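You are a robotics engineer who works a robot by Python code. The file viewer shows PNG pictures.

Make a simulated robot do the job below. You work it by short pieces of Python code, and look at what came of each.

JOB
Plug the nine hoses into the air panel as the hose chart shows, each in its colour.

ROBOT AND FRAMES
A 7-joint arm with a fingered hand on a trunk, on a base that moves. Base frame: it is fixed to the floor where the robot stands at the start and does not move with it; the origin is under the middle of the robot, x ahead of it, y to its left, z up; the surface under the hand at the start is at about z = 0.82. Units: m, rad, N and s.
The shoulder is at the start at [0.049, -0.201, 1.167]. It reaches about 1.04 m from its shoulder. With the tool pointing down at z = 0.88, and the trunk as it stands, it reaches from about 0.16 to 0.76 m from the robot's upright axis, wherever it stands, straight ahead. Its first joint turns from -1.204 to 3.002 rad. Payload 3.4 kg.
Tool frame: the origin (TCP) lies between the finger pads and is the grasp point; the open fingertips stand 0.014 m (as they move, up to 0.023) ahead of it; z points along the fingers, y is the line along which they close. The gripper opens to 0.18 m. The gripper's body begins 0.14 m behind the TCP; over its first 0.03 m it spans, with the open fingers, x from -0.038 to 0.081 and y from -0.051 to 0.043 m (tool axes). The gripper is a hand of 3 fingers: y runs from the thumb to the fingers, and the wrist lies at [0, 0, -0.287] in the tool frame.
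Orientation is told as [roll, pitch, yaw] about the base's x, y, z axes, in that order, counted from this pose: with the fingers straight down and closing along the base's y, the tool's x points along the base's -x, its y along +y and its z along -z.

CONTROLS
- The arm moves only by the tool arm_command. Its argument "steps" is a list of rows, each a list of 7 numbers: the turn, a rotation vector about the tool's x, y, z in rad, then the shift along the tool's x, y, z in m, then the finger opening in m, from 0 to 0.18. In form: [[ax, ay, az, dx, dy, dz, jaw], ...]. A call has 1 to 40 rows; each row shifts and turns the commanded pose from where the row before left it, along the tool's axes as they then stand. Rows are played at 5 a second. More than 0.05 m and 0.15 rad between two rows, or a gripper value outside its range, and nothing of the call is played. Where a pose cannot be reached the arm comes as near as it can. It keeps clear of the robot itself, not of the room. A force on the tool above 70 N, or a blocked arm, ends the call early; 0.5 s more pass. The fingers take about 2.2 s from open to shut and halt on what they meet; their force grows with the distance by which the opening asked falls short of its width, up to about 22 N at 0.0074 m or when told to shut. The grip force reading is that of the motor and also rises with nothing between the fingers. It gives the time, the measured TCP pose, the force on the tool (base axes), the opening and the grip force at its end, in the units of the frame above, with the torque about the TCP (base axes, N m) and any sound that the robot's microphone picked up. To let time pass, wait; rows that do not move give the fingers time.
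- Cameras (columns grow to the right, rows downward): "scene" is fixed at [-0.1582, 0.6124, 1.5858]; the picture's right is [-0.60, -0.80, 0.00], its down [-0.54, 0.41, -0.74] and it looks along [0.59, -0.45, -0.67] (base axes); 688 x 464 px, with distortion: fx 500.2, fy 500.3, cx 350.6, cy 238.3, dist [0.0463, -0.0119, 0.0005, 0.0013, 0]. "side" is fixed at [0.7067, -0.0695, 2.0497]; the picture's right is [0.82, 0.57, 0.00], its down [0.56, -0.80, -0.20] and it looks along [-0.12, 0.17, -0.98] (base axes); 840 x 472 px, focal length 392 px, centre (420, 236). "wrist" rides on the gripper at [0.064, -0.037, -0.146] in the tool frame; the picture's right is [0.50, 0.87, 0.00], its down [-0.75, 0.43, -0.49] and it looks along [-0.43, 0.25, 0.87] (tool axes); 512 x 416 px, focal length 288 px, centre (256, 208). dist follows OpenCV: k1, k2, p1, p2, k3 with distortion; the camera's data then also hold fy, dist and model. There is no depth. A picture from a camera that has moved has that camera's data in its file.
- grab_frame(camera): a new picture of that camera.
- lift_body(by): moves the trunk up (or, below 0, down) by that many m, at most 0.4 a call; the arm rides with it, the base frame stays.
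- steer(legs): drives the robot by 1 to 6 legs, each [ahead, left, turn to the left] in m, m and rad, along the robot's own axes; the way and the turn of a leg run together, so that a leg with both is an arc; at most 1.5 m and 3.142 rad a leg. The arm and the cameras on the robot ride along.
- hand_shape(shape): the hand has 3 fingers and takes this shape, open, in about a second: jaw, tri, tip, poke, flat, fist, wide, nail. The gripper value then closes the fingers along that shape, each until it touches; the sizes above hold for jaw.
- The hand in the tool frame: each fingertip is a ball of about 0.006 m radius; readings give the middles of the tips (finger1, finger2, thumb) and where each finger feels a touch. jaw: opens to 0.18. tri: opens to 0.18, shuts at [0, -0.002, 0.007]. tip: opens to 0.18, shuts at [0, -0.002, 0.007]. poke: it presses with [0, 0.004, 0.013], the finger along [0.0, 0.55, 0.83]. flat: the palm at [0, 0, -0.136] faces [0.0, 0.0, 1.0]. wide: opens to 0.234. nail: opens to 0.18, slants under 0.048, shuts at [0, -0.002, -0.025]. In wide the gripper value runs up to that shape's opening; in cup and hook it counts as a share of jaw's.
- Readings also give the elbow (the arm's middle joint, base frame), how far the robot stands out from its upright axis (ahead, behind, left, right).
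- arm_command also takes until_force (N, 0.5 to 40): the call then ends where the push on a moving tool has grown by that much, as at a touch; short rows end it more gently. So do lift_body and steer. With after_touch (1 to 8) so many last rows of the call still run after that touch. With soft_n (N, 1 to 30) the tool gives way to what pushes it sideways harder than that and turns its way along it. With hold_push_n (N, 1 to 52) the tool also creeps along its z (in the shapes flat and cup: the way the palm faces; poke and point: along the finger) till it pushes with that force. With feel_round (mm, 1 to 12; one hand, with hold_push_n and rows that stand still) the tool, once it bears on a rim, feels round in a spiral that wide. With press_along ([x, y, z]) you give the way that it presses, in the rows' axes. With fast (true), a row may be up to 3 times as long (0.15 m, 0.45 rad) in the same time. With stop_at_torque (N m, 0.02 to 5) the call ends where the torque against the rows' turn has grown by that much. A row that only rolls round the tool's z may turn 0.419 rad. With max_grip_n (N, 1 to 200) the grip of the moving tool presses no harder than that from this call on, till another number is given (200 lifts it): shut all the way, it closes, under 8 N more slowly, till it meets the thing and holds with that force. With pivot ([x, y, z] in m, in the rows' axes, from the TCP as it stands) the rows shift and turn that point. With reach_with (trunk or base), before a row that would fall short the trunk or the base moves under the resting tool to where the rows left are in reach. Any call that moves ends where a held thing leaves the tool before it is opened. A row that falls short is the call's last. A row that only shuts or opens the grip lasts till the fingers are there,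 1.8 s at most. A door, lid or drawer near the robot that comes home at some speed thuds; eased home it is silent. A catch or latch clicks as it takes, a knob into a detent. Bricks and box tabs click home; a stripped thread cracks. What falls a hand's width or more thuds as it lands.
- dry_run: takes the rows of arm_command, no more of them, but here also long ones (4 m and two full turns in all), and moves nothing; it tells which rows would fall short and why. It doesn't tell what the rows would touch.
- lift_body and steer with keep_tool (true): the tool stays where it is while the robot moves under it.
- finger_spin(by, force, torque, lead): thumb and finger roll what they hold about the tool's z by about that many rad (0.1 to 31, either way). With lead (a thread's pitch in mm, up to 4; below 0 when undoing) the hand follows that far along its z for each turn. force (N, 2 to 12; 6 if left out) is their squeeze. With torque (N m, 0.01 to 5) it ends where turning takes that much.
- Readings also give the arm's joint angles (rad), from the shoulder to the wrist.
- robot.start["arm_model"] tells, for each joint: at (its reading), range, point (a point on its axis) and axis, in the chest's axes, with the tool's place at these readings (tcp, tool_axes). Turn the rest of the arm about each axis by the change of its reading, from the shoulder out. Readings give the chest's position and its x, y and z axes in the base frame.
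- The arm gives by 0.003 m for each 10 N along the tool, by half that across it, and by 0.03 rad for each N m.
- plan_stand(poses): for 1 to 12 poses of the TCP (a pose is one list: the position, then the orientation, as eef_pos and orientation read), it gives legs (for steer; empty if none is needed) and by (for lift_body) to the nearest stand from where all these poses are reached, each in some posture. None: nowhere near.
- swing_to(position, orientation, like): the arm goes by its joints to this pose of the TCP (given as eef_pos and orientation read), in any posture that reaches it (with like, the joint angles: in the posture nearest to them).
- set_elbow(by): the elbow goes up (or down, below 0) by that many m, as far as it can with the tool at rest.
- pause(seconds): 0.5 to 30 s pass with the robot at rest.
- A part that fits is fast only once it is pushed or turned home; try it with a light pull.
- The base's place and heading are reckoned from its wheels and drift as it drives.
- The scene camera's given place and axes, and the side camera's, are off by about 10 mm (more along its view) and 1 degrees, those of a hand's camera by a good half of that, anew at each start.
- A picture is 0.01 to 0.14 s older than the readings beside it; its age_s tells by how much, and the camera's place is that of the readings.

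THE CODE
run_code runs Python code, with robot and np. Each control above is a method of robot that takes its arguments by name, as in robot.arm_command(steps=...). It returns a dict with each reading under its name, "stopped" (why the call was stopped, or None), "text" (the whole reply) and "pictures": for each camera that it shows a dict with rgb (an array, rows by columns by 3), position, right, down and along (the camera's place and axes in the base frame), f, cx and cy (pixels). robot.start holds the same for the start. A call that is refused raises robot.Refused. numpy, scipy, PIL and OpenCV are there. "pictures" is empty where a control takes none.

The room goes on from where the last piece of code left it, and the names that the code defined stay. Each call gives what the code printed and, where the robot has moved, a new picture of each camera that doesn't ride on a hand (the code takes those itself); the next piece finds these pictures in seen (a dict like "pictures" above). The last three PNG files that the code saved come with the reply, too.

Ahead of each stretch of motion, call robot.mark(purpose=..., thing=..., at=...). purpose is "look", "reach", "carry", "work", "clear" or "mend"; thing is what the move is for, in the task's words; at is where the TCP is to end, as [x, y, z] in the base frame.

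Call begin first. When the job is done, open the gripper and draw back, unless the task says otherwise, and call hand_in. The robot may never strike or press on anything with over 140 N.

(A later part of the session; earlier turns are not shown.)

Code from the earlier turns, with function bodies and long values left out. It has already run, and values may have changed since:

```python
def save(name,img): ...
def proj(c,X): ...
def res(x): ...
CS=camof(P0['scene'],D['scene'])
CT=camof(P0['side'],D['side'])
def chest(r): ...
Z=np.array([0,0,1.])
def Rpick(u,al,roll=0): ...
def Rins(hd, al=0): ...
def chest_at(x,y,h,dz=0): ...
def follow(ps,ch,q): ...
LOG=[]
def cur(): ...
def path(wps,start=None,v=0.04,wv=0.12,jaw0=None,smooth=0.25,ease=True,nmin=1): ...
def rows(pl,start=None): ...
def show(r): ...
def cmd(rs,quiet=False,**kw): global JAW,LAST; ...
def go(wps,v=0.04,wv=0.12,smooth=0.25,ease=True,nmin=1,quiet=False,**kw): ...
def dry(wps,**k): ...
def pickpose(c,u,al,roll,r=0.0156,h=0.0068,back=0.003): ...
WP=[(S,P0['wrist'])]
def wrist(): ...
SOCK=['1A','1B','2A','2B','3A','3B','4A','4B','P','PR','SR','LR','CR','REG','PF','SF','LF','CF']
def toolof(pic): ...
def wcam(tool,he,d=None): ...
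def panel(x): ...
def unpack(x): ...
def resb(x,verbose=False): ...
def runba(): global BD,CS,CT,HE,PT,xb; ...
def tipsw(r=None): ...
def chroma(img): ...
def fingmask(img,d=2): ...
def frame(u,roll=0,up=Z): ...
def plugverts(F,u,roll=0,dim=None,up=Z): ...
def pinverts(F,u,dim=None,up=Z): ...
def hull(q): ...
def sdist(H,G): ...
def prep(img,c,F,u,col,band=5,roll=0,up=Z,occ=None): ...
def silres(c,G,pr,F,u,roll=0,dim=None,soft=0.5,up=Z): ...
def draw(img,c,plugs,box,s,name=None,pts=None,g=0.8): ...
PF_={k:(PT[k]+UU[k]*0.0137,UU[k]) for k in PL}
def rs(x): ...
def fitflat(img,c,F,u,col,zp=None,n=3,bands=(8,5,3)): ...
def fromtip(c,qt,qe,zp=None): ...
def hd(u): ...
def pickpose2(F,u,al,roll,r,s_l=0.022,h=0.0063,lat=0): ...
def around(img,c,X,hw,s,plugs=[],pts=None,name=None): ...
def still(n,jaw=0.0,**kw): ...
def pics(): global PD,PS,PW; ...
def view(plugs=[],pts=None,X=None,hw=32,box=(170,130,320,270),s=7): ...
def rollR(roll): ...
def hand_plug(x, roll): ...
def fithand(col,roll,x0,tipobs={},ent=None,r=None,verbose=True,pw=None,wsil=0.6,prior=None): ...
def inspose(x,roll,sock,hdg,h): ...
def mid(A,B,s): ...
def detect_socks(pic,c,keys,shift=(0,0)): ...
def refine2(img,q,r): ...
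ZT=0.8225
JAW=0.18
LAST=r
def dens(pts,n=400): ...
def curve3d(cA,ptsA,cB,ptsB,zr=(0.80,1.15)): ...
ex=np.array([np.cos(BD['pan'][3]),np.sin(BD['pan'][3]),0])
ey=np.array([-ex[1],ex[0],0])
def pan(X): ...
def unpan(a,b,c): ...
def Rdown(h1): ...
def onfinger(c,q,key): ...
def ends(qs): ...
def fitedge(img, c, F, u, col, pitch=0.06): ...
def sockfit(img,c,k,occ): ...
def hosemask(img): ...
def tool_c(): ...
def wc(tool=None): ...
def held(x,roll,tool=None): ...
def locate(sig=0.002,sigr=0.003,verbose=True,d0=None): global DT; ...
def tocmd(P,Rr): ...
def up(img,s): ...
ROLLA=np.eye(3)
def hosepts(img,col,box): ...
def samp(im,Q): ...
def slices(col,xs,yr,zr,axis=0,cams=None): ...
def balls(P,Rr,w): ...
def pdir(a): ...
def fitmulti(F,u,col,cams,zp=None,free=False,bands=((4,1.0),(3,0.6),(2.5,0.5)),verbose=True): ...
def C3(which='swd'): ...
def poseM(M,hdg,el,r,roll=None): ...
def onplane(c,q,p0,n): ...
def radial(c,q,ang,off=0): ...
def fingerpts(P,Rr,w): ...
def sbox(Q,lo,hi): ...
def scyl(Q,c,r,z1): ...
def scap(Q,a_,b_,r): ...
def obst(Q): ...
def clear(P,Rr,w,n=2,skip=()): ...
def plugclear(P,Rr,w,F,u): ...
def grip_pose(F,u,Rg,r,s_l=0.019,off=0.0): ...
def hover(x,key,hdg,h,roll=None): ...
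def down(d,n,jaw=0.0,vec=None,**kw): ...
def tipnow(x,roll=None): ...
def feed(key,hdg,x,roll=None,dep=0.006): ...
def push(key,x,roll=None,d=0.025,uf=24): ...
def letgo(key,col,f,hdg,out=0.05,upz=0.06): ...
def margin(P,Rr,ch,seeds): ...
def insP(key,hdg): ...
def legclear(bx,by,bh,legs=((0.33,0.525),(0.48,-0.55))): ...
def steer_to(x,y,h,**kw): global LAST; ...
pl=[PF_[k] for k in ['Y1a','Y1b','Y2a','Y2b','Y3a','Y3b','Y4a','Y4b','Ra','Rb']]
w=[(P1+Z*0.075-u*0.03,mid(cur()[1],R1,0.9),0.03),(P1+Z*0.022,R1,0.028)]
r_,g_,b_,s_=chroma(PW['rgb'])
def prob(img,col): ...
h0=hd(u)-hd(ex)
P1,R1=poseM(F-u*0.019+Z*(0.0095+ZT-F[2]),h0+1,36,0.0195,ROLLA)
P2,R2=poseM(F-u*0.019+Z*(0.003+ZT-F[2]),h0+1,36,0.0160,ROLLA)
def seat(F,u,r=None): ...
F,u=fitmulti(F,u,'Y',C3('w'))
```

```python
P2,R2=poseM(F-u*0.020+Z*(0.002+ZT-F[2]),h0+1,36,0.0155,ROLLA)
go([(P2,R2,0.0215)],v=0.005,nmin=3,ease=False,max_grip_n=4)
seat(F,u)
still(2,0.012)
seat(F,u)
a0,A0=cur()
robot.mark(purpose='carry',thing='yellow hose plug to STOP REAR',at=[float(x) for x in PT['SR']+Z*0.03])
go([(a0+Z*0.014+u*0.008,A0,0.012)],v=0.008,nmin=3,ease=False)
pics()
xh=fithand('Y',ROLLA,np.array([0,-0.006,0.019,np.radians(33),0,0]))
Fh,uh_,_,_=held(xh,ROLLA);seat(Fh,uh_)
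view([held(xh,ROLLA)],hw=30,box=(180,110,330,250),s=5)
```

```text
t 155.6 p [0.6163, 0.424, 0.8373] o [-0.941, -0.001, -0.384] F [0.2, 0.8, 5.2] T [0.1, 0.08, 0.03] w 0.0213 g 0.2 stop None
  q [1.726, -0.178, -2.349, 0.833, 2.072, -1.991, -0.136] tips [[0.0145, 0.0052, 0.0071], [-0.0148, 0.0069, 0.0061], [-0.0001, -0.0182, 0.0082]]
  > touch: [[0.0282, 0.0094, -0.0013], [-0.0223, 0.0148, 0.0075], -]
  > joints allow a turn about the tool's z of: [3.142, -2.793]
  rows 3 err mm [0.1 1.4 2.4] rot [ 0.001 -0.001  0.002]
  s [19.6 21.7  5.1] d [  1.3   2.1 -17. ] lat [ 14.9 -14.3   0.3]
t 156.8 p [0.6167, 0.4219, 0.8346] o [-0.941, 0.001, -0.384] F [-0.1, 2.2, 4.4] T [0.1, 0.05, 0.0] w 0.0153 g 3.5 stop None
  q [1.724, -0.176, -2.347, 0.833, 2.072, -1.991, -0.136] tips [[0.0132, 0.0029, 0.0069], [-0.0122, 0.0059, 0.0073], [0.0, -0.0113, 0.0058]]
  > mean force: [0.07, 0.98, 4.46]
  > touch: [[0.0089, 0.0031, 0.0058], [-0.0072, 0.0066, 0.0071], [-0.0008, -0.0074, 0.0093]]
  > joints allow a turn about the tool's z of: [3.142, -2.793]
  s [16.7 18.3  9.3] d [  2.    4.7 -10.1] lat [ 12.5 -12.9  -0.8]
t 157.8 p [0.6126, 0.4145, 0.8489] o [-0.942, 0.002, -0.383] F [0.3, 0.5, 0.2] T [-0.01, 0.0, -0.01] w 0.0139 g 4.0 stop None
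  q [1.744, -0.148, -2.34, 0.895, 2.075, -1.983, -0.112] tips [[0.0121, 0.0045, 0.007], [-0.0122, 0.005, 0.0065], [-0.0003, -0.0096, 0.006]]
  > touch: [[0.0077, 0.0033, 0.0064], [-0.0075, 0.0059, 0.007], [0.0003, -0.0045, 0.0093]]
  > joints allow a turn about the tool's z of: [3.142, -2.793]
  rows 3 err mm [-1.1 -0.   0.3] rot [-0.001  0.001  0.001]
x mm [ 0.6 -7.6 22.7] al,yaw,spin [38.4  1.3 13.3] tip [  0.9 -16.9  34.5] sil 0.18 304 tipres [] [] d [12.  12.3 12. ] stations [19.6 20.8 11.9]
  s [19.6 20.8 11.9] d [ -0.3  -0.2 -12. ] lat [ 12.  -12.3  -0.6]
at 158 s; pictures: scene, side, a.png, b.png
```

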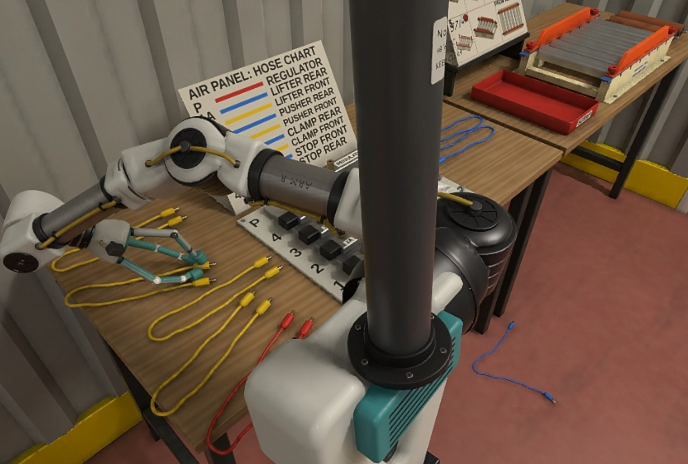

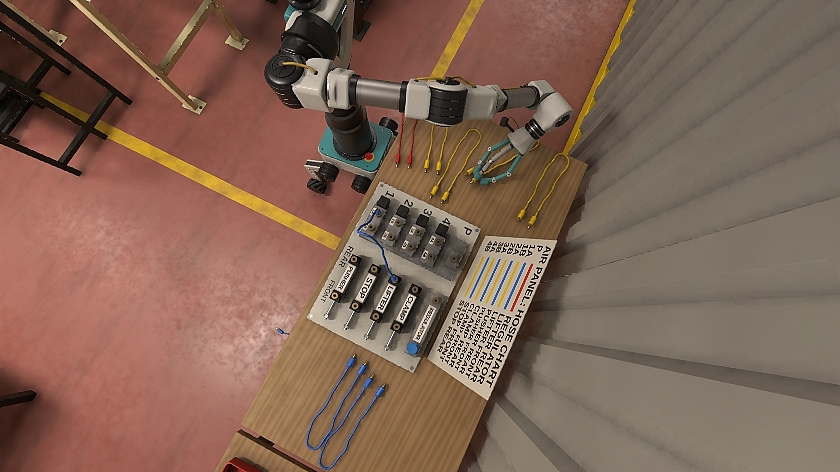

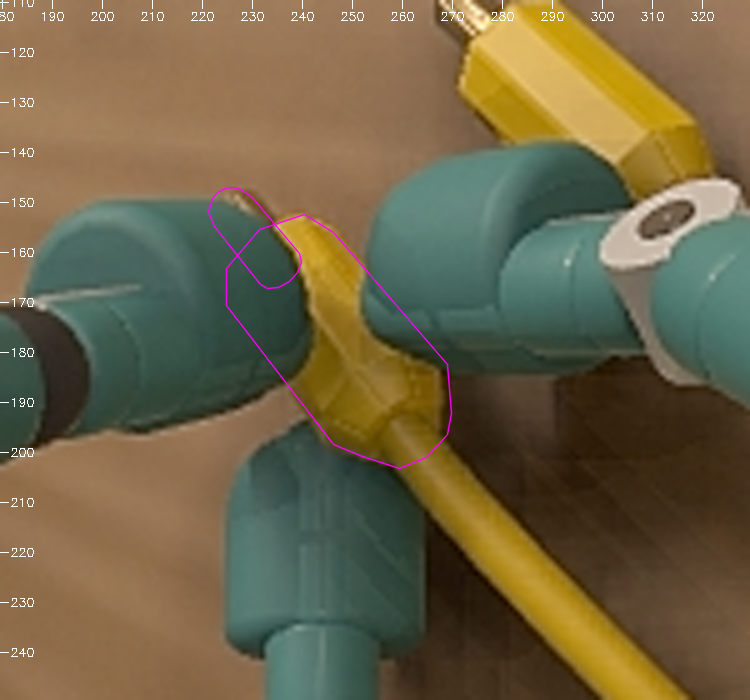

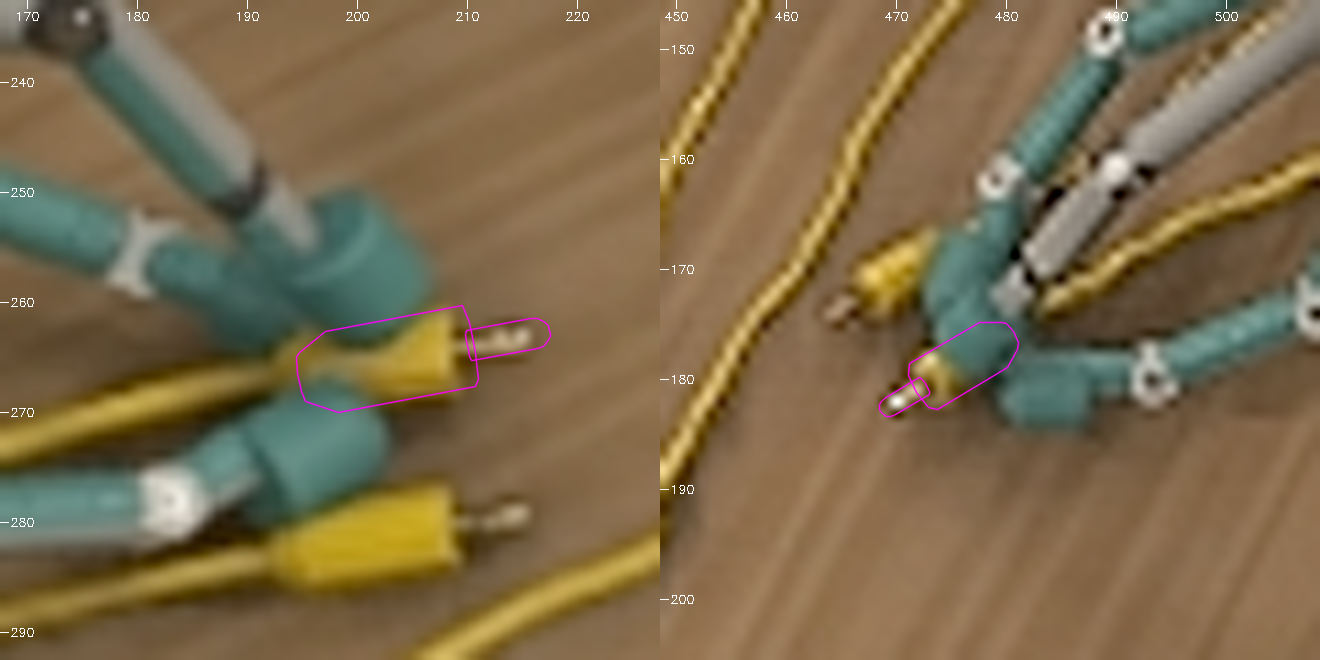

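```python
DT=np.array([*(ey*0.002)[:2],0,0,0,0.]);EXTRA={}
def carry_pose(x,roll,Ft,hdg,el):
    Rr=Rpick(pdir(hdg),np.radians(el))@roll;Fh,_,_=hand_plug(x,roll);return tocmd(Ft-Rr@Fh,Rr)
Pt,Rt=carry_pose(xh,ROLLA,unpan(0.272,0.0975,0.8415),-92,33)
a0,A0=cur()
w=[(a0+ex*0.04-ey*0.03+Z*0.006,mid(A0,Rt,0.5),0.012),(Pt+ey*0.03+Z*0.004,Rt,0.012),(Pt,Rt,0.012)]
r=dry(w,v=0.025)
assert 'every row' in r['text']
go(w,v=0.025)
pics()
xh=fithand('Y',ROLLA,xh)
Fh,uh_,_,_=held(xh,ROLLA);seat(Fh,uh_);print(pan(Fh).round(4),np.degrees(np.arcsin(uh_[2])))
edge=[unpan(x,0.11,0.829) for x in np.arange(0.0,0.31,0.02)]+[unpan(0.3055,0.11,0.829),PT['s2']]
draw(PW['rgb'],wc(),[held(xh,ROLLA)],(60,0,420,330),3,'a.png',edge+[PT[k] for k in SOCK])
save('b.png',np.hstack([draw(PS['rgb'],CS,[],(130,190,310,350),4),draw(PD['rgb'],CT,[],(400,100,560,260),4)]))
```

```text
9 every row is in reach
fingertips at the last pose, as now bent (base frame): [[0.666, 0.278, 0.84], [0.69, 0.282, 0.839], [0.679, 0.273, 0.853]]
t 160.1 p [0.6772, 0.2836, 0.8466] o [-0.993, 0.002, 0.11] F [-0.1, 0.5, 0.4] T [0.0, 0.0, -0.01] w 0.0135 g 4.4 stop None
  q [1.901, 0.166, -2.414, 1.52, 1.637, -1.766, -0.258] tips [[0.0121, 0.0045, 0.007], [-0.0122, 0.005, 0.0065], [-0.0003, -0.0096, 0.006]]
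  > touch: [[0.0083, 0.0026, 0.0068], [-0.0071, 0.006, 0.0072], [0.0002, -0.0047, 0.0095]]
  > joints allow a turn about the tool's z of: [3.142, -2.618]
  rows 9 err mm [ 0.2  0.7 -0.9] rot [ 0.002  0.002 -0.002]
x mm [ 0.3 -6.7 23.9] al,yaw,spin [32.7  0.7 33.3] tip [  0.5 -14.8  36.5] sil 0.22 299 tipres [] [] d [12.  12.3 12.1] stations [20.1 21.1 13.5]
  s [18.1 19.1 11.5] d [  0.2   0.4 -12.1] lat [ 11.9 -12.4  -0.6]
[0.2724 0.0977 0.8391] -0.4230075403354999
at 160 s; pictures: scene, side, a.png, b.png
```

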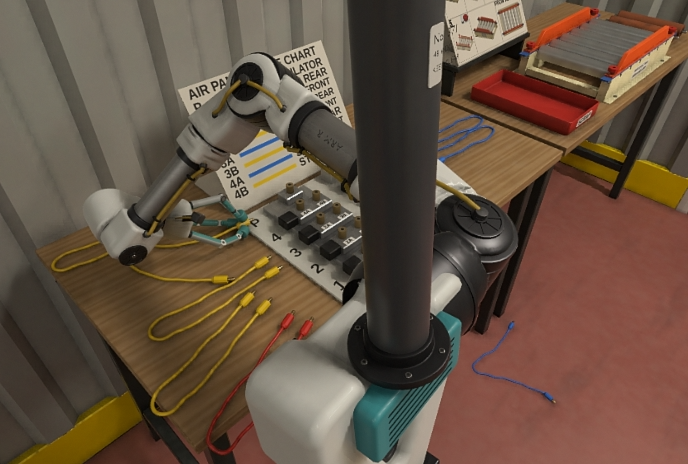

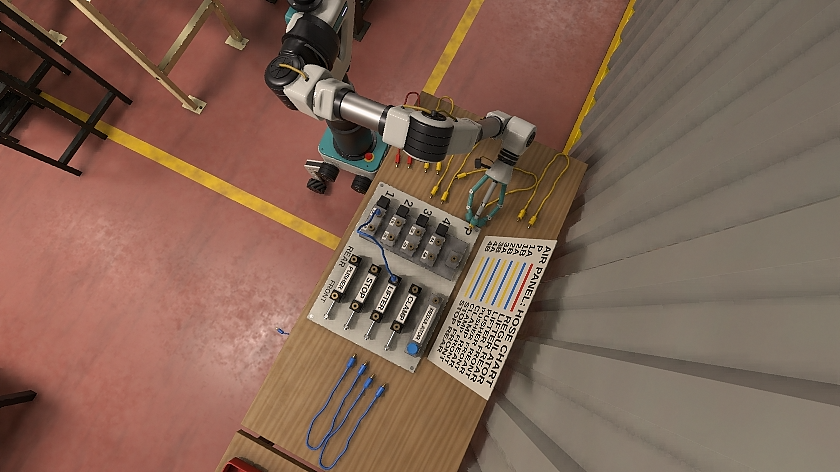

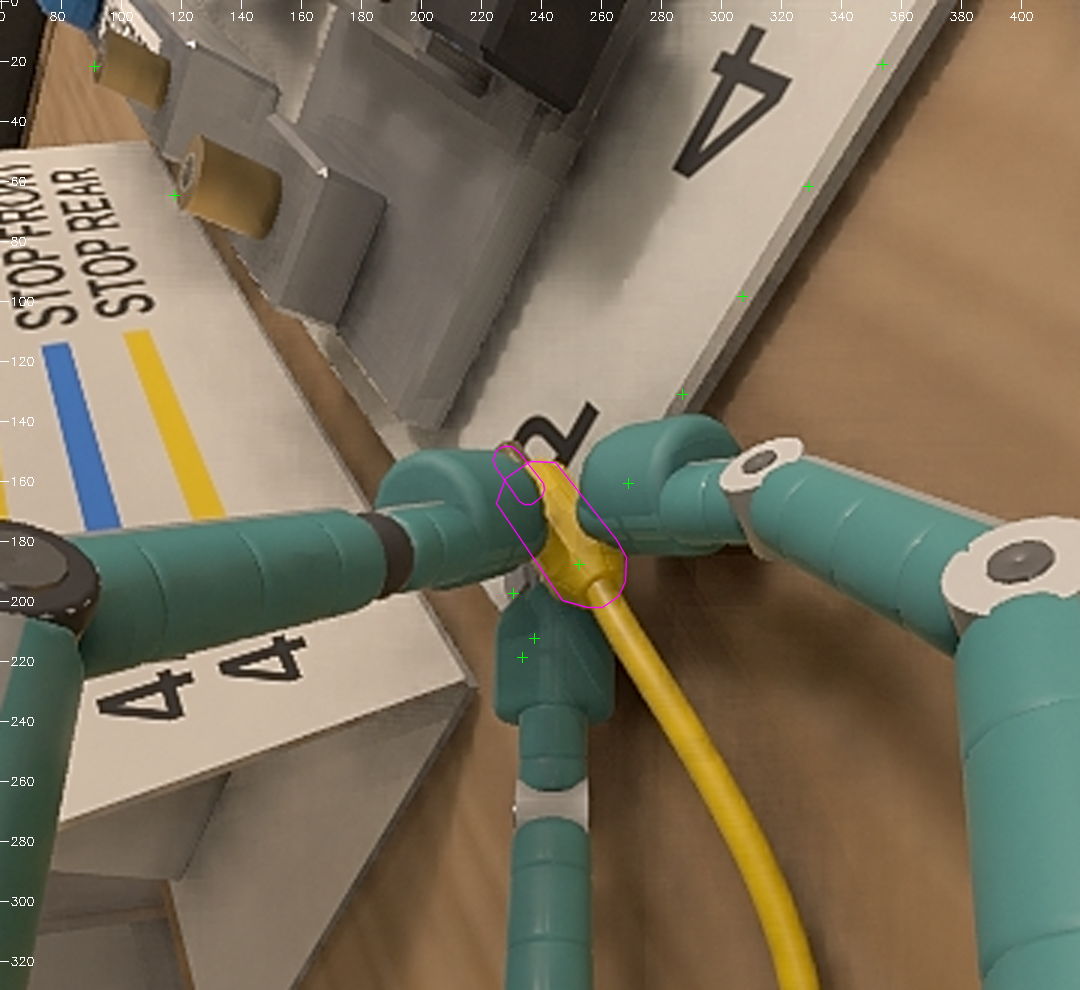

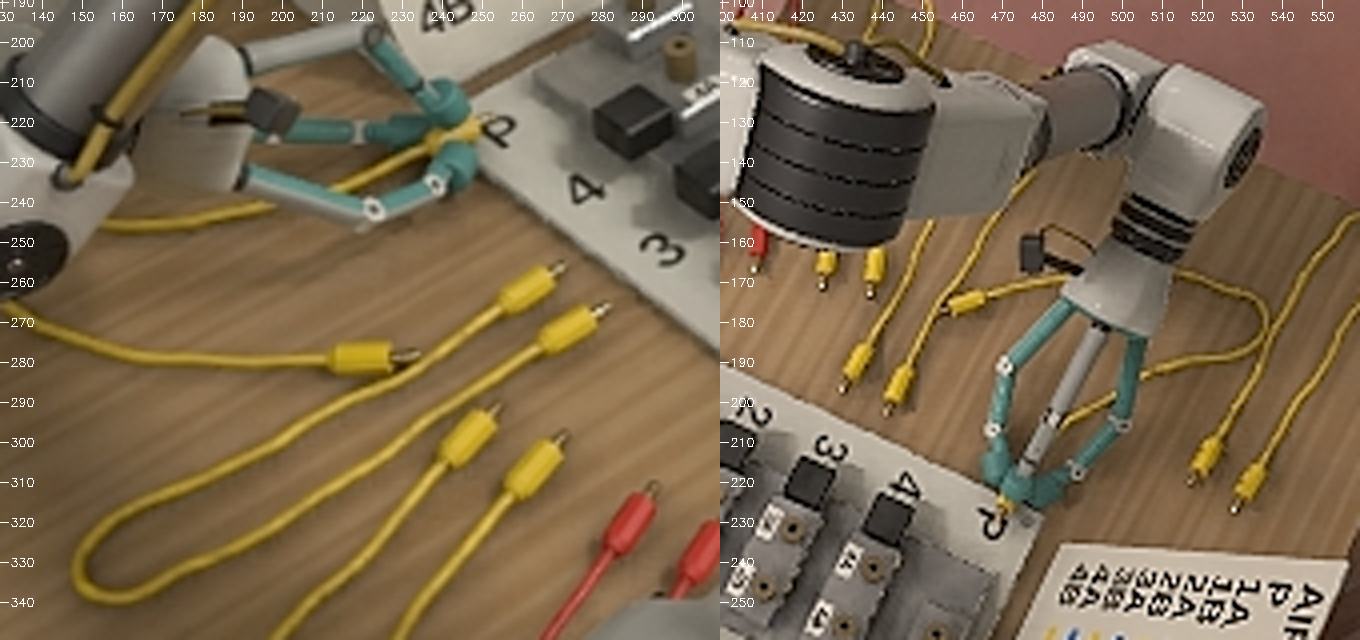

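```python
def reseat(x,roll,el=32,s_l=0.020,wo=0.018):
    Fh,uh_,_,_=held(x,roll);hh=hd(uh_)-hd(ex);uu=pdir(hh);a0,A0=cur()
    M=Fh-uu*s_l;M[2]=ZT+0.0052
    P2,R2=tocmd(*poseM(M,hh,el,0.0138,roll))
    dz=Fh[2]-0.8358
    go([(a0-Z*max(dz,0.001),A0,JAW)],v=0.006,ease=False,quiet=True)
    go([(cur()[0]*0.6+P2*0.4,R2,wo),(P2,R2,wo)],v=0.005,ease=False,smooth=0,quiet=True)
    Fe=Fh.copy();Fe[2]=0.8363;Fe-=DT[:3]
    seat(Fe,uu)
    still(2,0.0,max_grip_n=6)
    seat(Fe,uu)
    return uu
uu=reseat(xh,ROLLA)
a0,A0=cur()
go([(a0+Z*0.03+uu*0.004,A0,0.0)],v=0.015,max_grip_n=12)
pics()
xh=fithand('Y',ROLLA,np.array([0,-0.006,0.021,np.radians(20),0,0]))
Fh,uh_,_,_=held(xh,ROLLA);seat(Fh,uh_)
view([held(xh,ROLLA)],hw=30,box=(180,110,330,250),s=5)
```

```text
s [19.4 19.3 11.1] d [  4.4   5.9 -11.5] lat [ 13.7 -14.    0.3]
t 162.7 p [0.6767, 0.282, 0.8384] o [-1.016, 0.001, 0.1] F [0.7, 0.4, 1.4] T [0.0, 0.01, 0.0] w 0.0171 g 4.3 stop None
  q [1.871, 0.15, -2.423, 1.487, 1.634, -1.777, -0.253] tips [[0.0107, 0.0042, 0.007], [-0.0113, 0.006, 0.0064], [0.0003, -0.0153, 0.0068]]
  > mean force: [0.34, 0.52, 1.93]
  > touch: [[0.0062, 0.0026, 0.0052], [-0.0084, 0.0035, 0.0054], [0.0004, -0.0106, 0.0081]]
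  > joints allow a turn about the tool's z of: [3.142, -2.618]
  s [18.4 19.9  8.3] d [  5.1   6.4 -11.5] lat [ 11.3 -10.7   0.9]
t 164.3 p [0.6779, 0.2776, 0.8673] o [-1.014, 0.001, 0.099] F [-0.6, 0.3, 0.2] T [-0.02, -0.01, 0.01] w 0.016 g 8.1 stop None
  q [1.925, 0.178, -2.403, 1.531, 1.644, -1.805, -0.267] tips [[0.0094, 0.0032, 0.007], [-0.011, 0.0047, 0.0072], [0.0003, -0.0136, 0.0059]]
  > touch: [[0.0062, 0.002, 0.0071], [-0.0084, 0.0017, 0.0059], [0.0003, -0.0104, 0.0076]]
  > joints allow a turn about the tool's z of: [3.142, -2.618]
  rows 5 err mm [ 0.8 -0.4 -1.1] rot [ 0.002  0.    -0.001]
x mm [ 0.5 -9.9 24.8] al,yaw,spin [25.2  4.9 -1.9] tip [  1.7 -16.3  38.3] sil 0.21 363 tipres [] [] d [11.6 11.2 11.4] stations [20.8 23.  15.5]
  s [18.9 21.  13.5] d [  4.    5.7 -11.6] lat [10.5 -9.8  0.8]
at 165 s; pictures: scene, side, a.png, b.png
```

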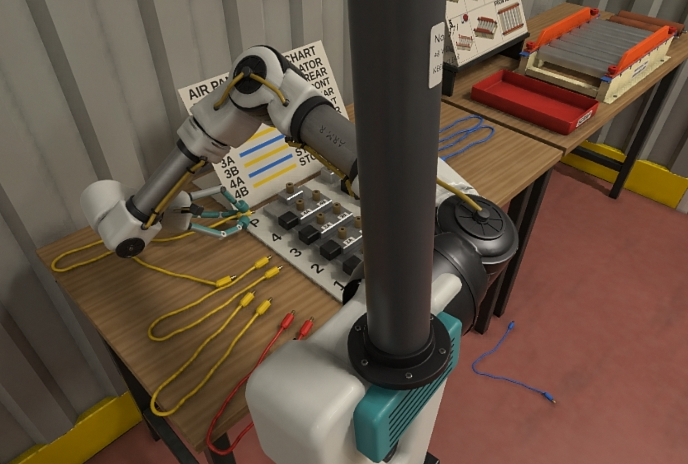

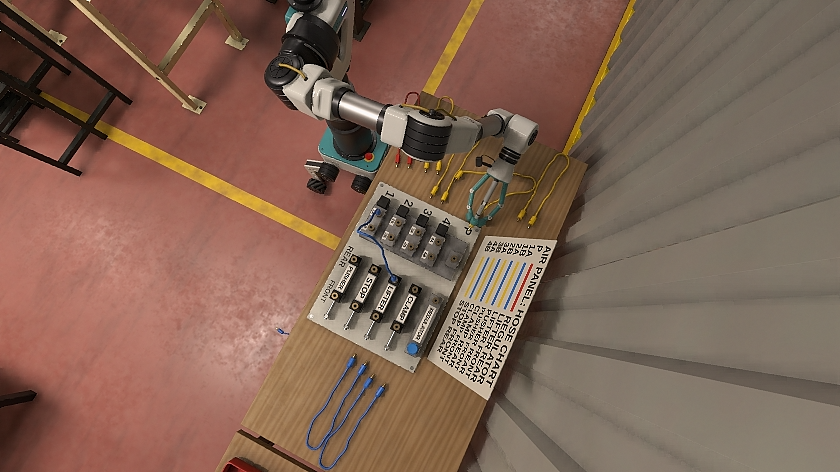

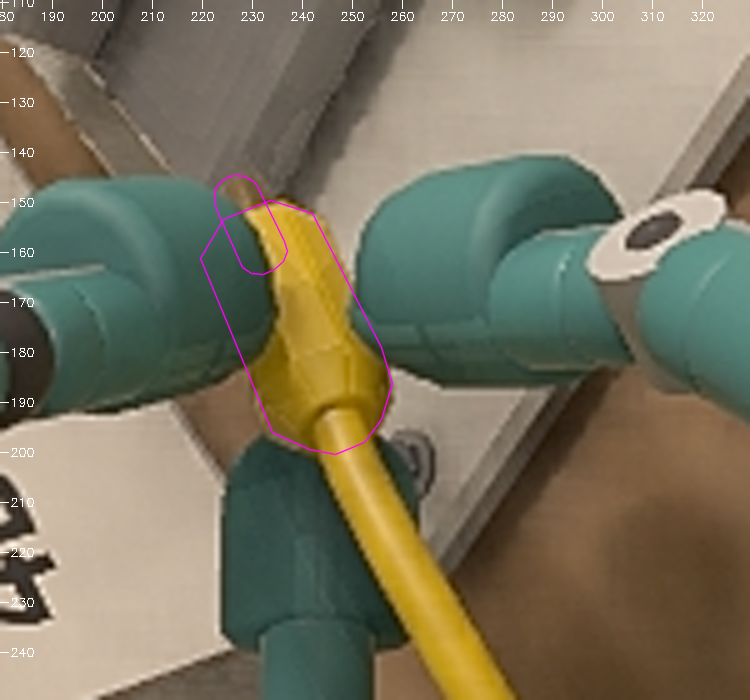

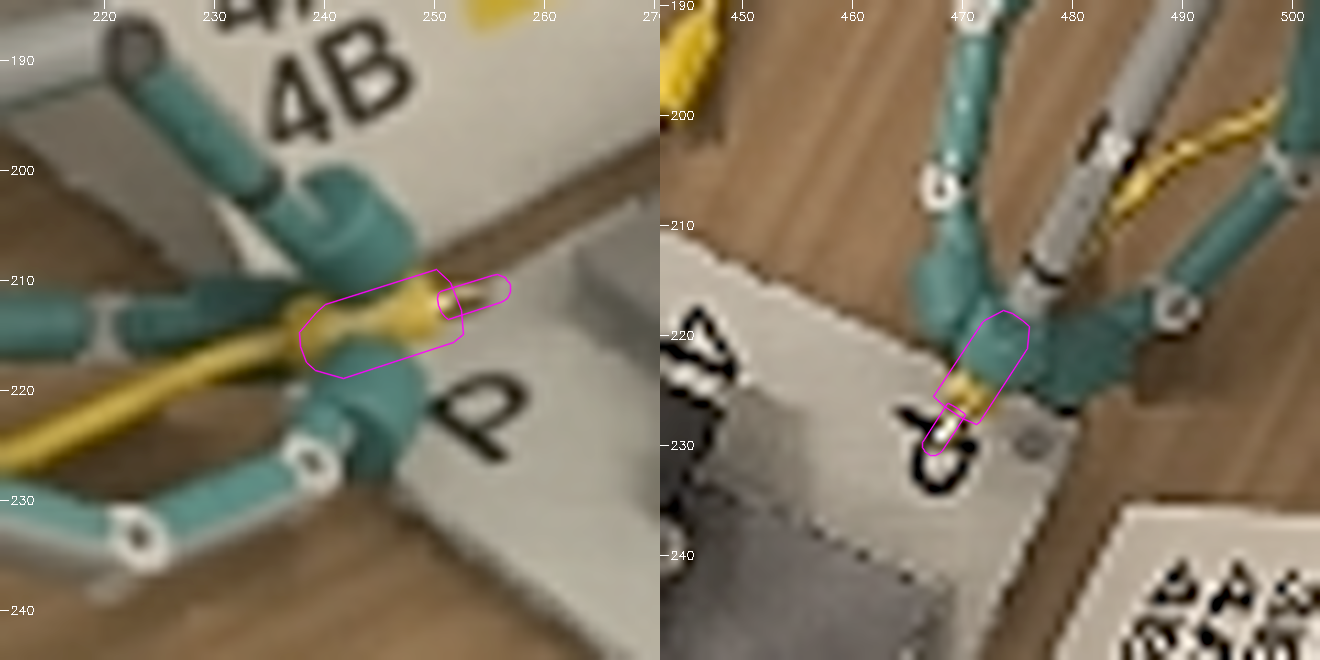

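```python
def RT(hdg,el,roll): return Rpick(pdir(hdg),np.radians(el))@roll
x_=xh.copy();x_[3]=np.radians(20)
Ph,Rhv=tocmd(*hover(x_,'SR',-108,0.016,ROLLA))
w=[(unpan(0.26,0.085,0.98),RT(-97,45,ROLLA),0),(unpan(0.19,-0.02,1.12),RT(-106,68,ROLLA),0),(unpan(0.085,-0.16,1.15),RT(-108,88,ROLLA),0),(Ph+Z*0.07-ey*0.01,Rhv,0),(Ph,Rhv,0)]
r=dry(w,v=0.032,wv=0.09)
print(follow([cur()]+[x[:2] for x in w],chest(LAST),LAST['joint angles']))
assert 'every row' in r['text']
go(w,v=0.032,wv=0.09,max_grip_n=14)
pics();locate(sig=0.004,sigr=0.006)
xh=fithand('Y',ROLLA,xh)
view([held(xh,ROLLA)],pts=[PT['SR']],hw=35,box=(150,100,350,300),s=4)
```

```text
24 would fall short: row 16, 17 (row 16: joint 1, 6 at its end (1 is at the shoulder); short by 0.027 m and 0.07 rad; another posture of the arm reaches the last pose; with reach_with the robot looks for a place from which the rows are in reach)
fingertips at the last pose, as now bent (base frame): [[0.505, -0.018, 0.936], [0.527, -0.018, 0.937], [0.513, -0.033, 0.932]]
[(array([ 2.18,  0.41, -2.29,  1.68,  1.76, -1.81, -0.35]), np.float64(0.0), np.float64(0.19), array([0.46, 0.18, 1.32])), (array([ 2.53,  0.9 , -2.15,  1.8 ,  1.9 , -1.94, -0.49]), np.float64(0.0), np.float64(0.07), array([ 0.35, -0.  ,  1.35])), (array([ 2.7 ,  1.42, -1.94,  1.81,  1.88, -2.01, -0.73]), np.float64(0.075), np.float64(0.0), array([ 0.25, -0.12,  1.23])), (array([ 1.99,  1.83, -1.45,  1.94,  1.92, -1.74, -0.98]), np.float64(0.008), np.float64(0.0), array([ 0.13, -0.15,  1.15])), (array([ 1.8 ,  1.88, -1.49,  2.02,  1.88, -1.52, -1.03]), np.float64(0.0), np.float64(0.49), array([ 0.11, -0.15,  1.16]))]
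Traceback (most recent call last):
  File "code92", line 8, in <module>
    assert 'every row' in r['text']
           ^^^^^^^^^^^^^^^^^^^^^^^^
AssertionError
at 165 s; pictures: scene, side
```

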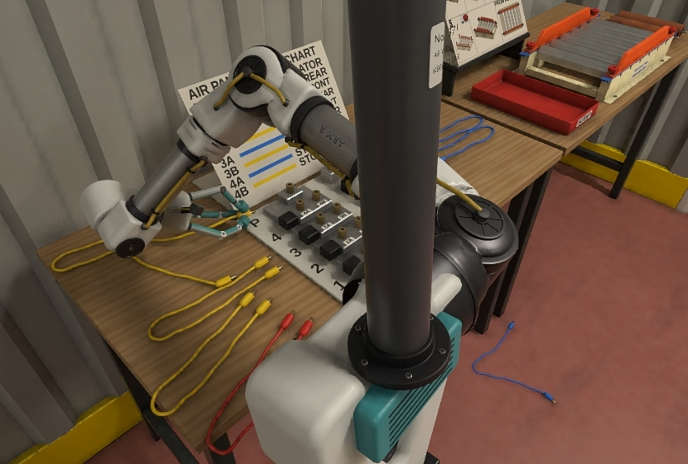

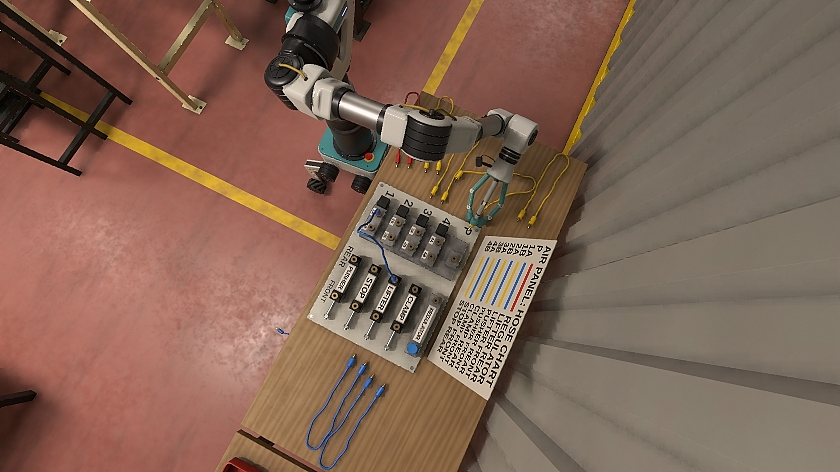

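```python
def lift(by,**kw):
    global LAST
    r=robot.lift_body(by=by,**kw);LAST=r;LOG.append(r);print('lift',r['eef_pos'],r['orientation'],r['chest position'],r['stopped'],r['gripper_width'],r['grasp_force']);return r
lift(0.12)
w=[(unpan(0.2,-0.01,1.11),RT(-105,58,ROLLA),0),(unpan(0.085,-0.16,1.14),RT(-108,82,ROLLA),0),(Ph+Z*0.07-ey*0.01,Rhv,0),(Ph,Rhv,0)]
r=dry(w,v=0.032,wv=0.09)
assert 'every row' in r['text']
go(w,v=0.032,wv=0.09,max_grip_n=14)
pics();locate(sig=0.004,sigr=0.006)
xh=fithand('Y',ROLLA,xh)
view([held(xh,ROLLA)],pts=[PT['SR']],hw=35,box=(150,100,350,300),s=4)
```

```text
lift [0.6768, 0.2778, 0.9867] [-1.017, -0.002, 0.097] [0.027, 0.4176, 1.2883] None 0.0154 10.8
22 every row is in reach
fingertips at the last pose, as now bent (base frame): [[0.507, -0.018, 0.937], [0.528, -0.02, 0.938], [0.514, -0.032, 0.934]]
t 173.1 p [0.5151, -0.0235, 0.9421] o [0.35, -0.087, -0.164] F [0.3, -0.2, 0.5] T [-0.05, 0.0, 0.01] w 0.0145 g 14.0 stop None
  q [2.204, 1.876, -2.185, 1.976, 1.656, -1.372, -1.068] tips [[0.0088, 0.0025, 0.0061], [-0.0127, 0.0045, 0.0076], [-0.0005, -0.0099, 0.005]]
  > touch: [[0.0052, 0.0023, 0.0059], [-0.0095, 0.0037, 0.007], [-0.0015, -0.0078, 0.0065]]
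  > joints allow a turn about the tool's z of: [4.014, -1.92]
  rows 22 err mm [1.6 0.6 0. ] rot [ 0.001 -0.002  0.004]
DT [ 3.8  2.7  0.5 -1.   0.2  5.6] {'2A': 0.2, '2B': 0.0, '3B': 0.1, '4A': 0.1, '4B': 0.1, 'P': 7.7, 'PR': 0.0, 'SR': 0.3, 'CR': 0.5, 'REG': 2.2, 'LF': 1.3}
x mm [-2.1 -5.  25.7] al,yaw,spin [18.6  1.6 -1.1] tip [-1.7 -9.8 40. ] sil 0.17 247 tipres [] [] d [11.5 10.5 11.5] stations [20.7 20.5 18. ]
at 173 s; pictures: scene, side, a.png, b.png
```

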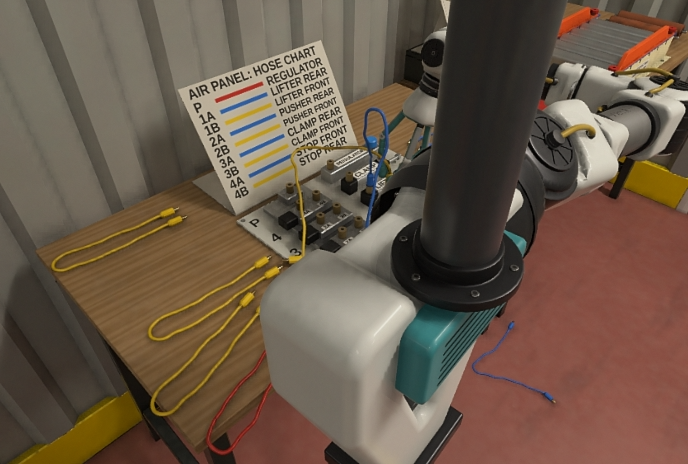

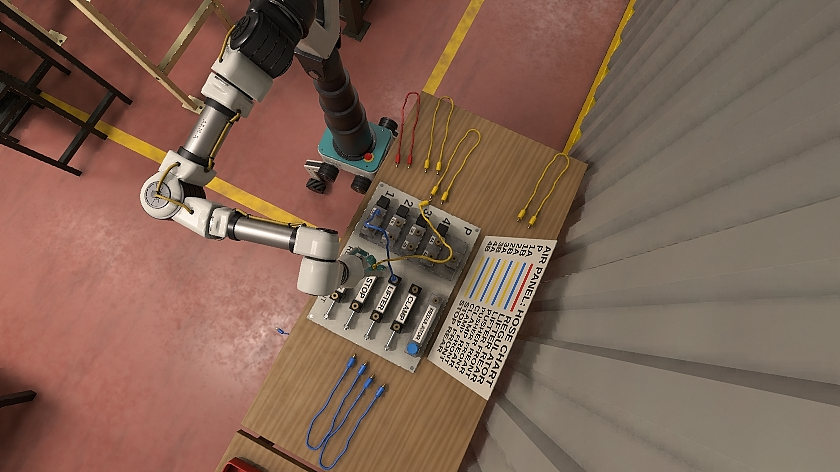

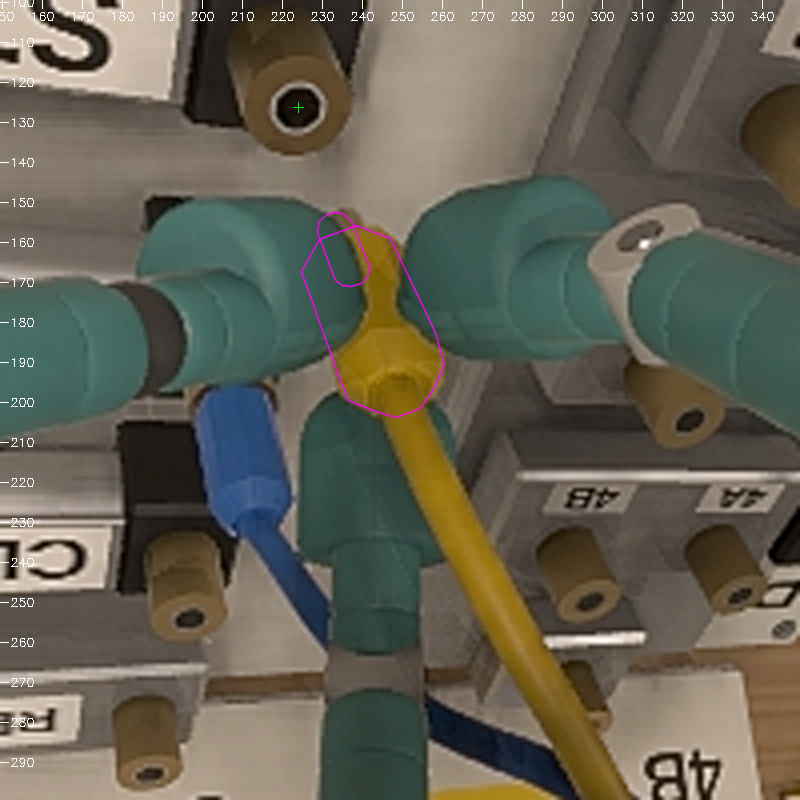

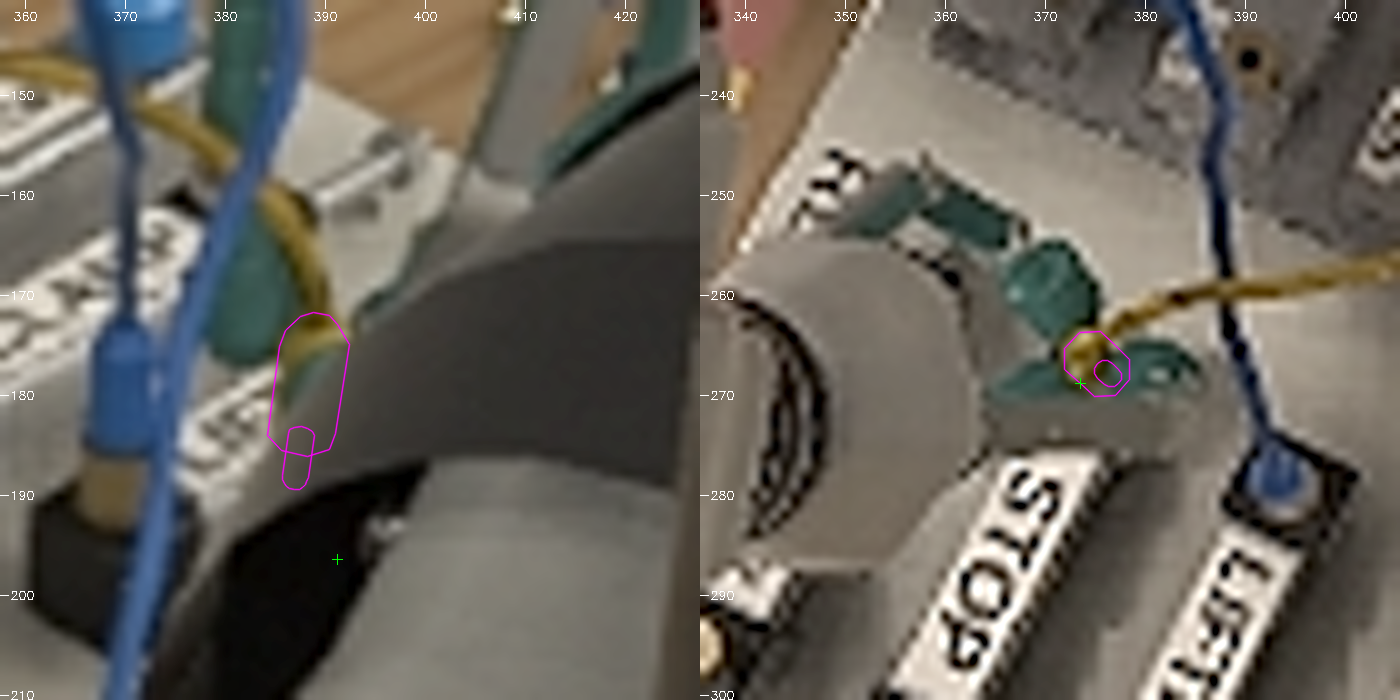

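```python
e,r=feed('SR',-108,xh,ROLLA,dep=0.007)
print(r['fingertips'])
if e[2]<-0.0035 and r['contact_force'][2]<6: ok,r=push('SR',xh,ROLLA,d=0.023)
pics()
view([held(xh,ROLLA)],pts=[PT['SR']],hw=35,box=(150,100,350,300),s=4)
```

```text
off before feed mm [ 1.4  0.7 -3.2]
tip rel mm [ 0.2 -0.3 -2.8] F [-0.4, 0.1, 0.5] stop stopped in row 3: the force on the tool changed by as much as was asked; the commanded pose now lies on the row's line, as far along as the tool got []
[[0.0087, 0.0043, 0.0063], [-0.0118, 0.0059, 0.0073], [-0.0005, -0.0099, 0.005]]
at 176 s; pictures: scene, side, a.png, b.png
```

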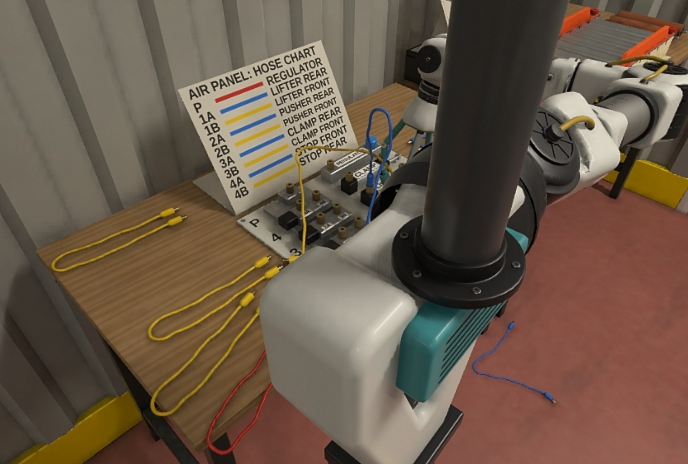

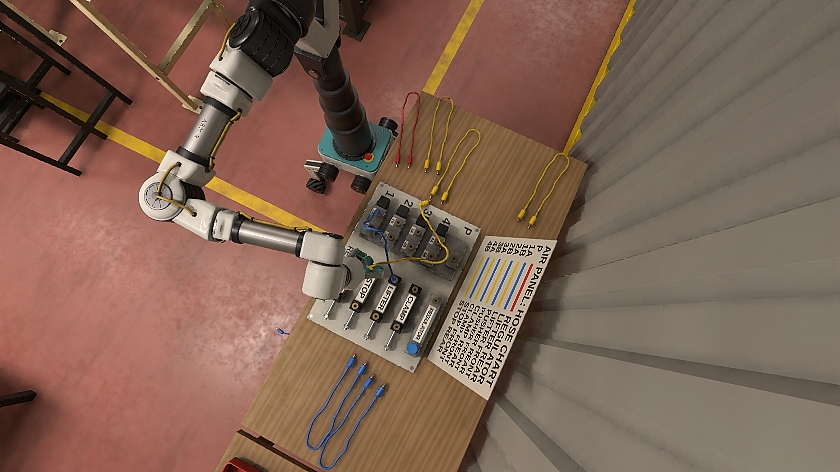

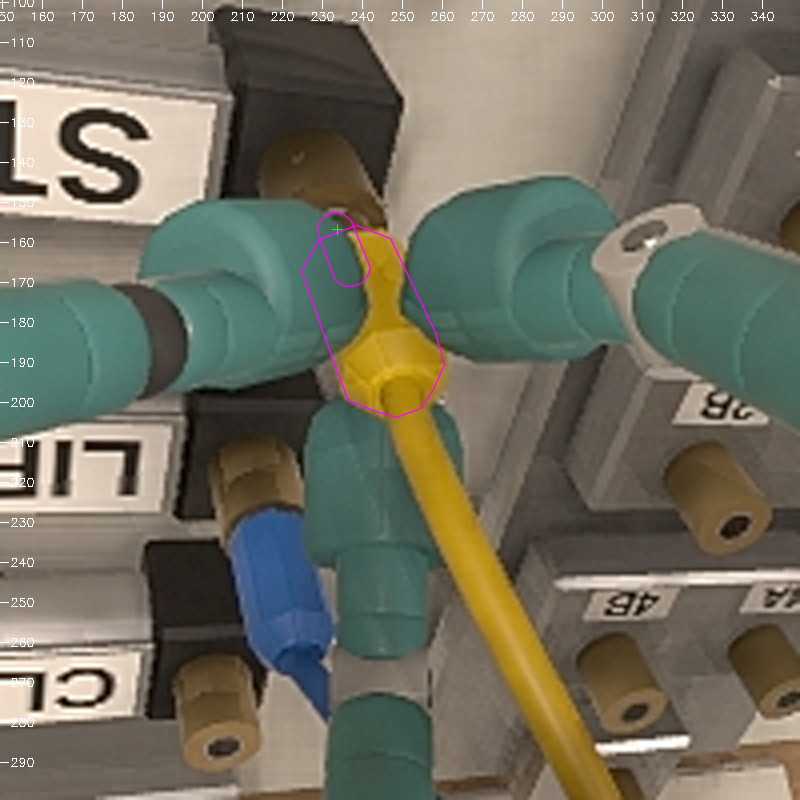

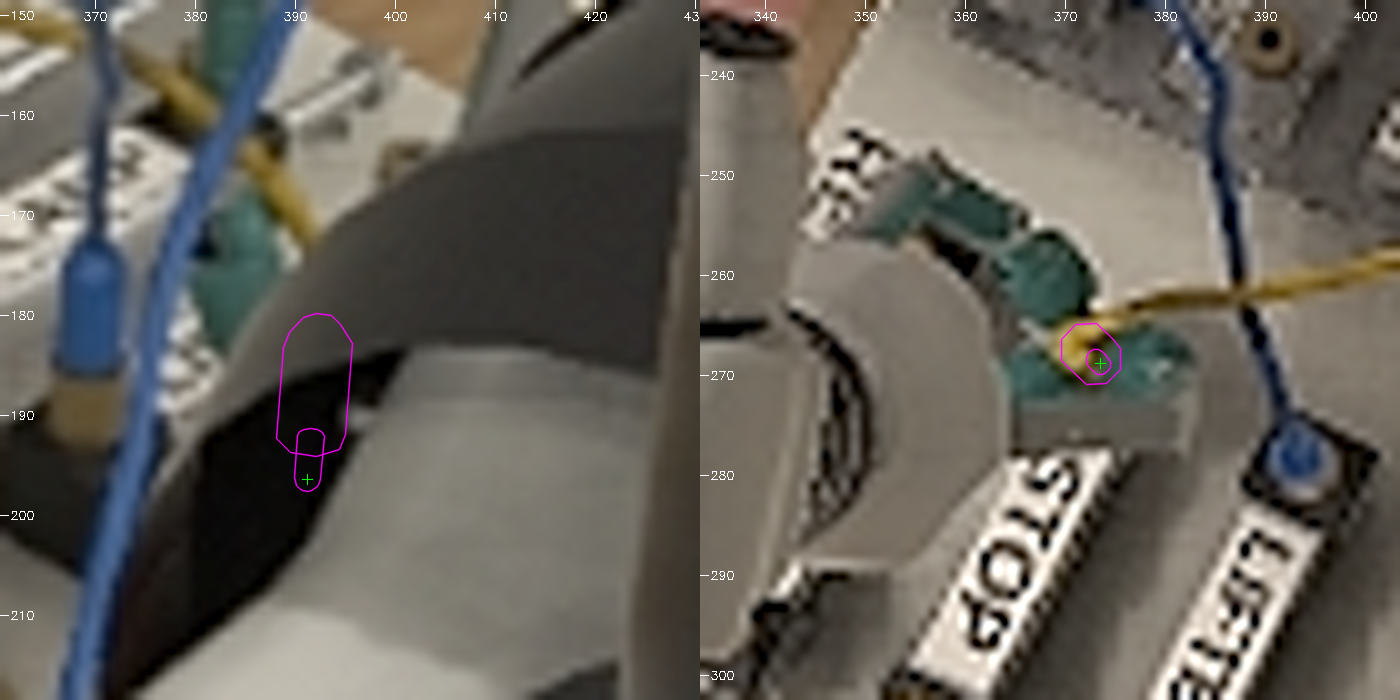

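```python
z0=cur()[0][2]
r=down(0.008,3,until_force=10,quiet=True,max_grip_n=18)
e=tipnow(xh,ROLLA)-PT['SR'];print((e*1000).round(1),r['contact_force'],r['stopped'],r['fingertips'],'sunk',z0-cur()[0][2])
```

```text
[-0.9 -1.7 -3.5] [-0.5, -0.5, 3.0] stopped in row 3: the force on the tool changed by as much as was asked; the commanded pose now lies on the row's line, as far along as the tool got [[0.0087, 0.0043, 0.0063], [-0.0118, 0.0059, 0.0073], [-0.0003, -0.009, 0.0044]] sunk 0.0007000000000000339
at 178 s; pictures: scene, side
```

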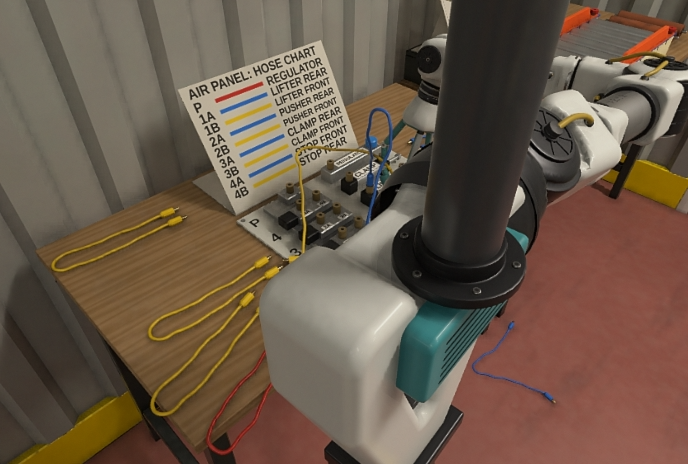

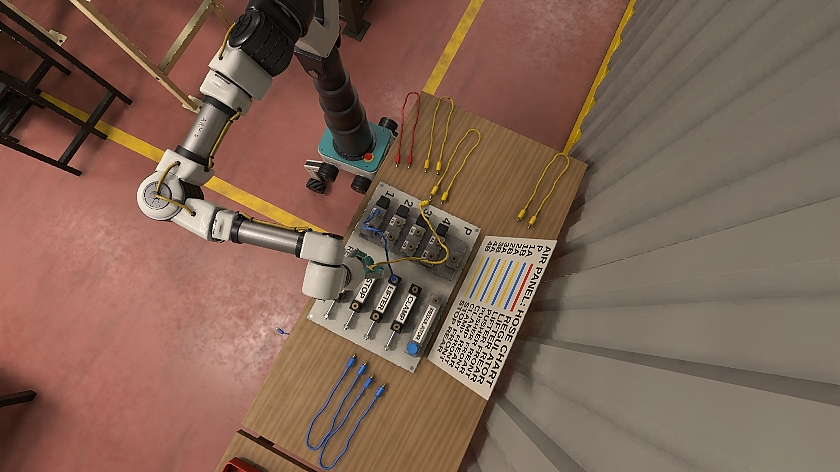

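```python
PWold=WP[-3][1];Lold=WP[-3][0]
pics();locate()
xh2=fithand('Y',ROLLA,xh)
print((1000*(tipnow(xh2,ROLLA)-PT['SR'])).round(1))
an=np.linspace(0,2*np.pi,16,endpoint=False);ring=lambda X,r:[X+r*np.array([np.cos(t),np.sin(t),0]) for t in an]
ct=wcam((np.zeros(3),np.eye(3)),HE);Fh,uh_,uph=hand_plug(xh,ROLLA)
i1=draw(PW['rgb'],wc(),[held(xh2,ROLLA)],(205,125,275,210),9,None,ring(PT['SR'],0.009)+[PT['SR']],g=0.6)
i2=draw(PW['rgb'],wc(),[],(205,125,275,210),9,None,g=0.6)
i3=draw(PWold['rgb'],ct,[],(205,125,275,210),9,None,g=0.6)
save('a.png',np.hstack([i1,i2,i3]));print(Lold['clock'])
```

```text
DT [ 4.1  3.9  0.4  3.2 -1.   5.3] {'1B': 0.1, '2A': 0.1, '2B': 0.8, '3A': 0.2, '3B': 0.1, '4A': 0.2, '4B': 0.2, 'P': 2.4, 'PR': 0.0, 'CR': 0.1, 'REG': 2.2, 'SF': 0.1}
x mm [-1.5 -5.2 24.4] al,yaw,spin [21.7  3.3  3. ] tip [ -0.6 -10.7  38.4] sil 0.19 258 tipres [] [] d [11.5 10.  11.1] stations [19.7 20.6 17.1]
[-1.9 -1.6 -2.4]
164.3
at 178 s; pictures: a.png
```

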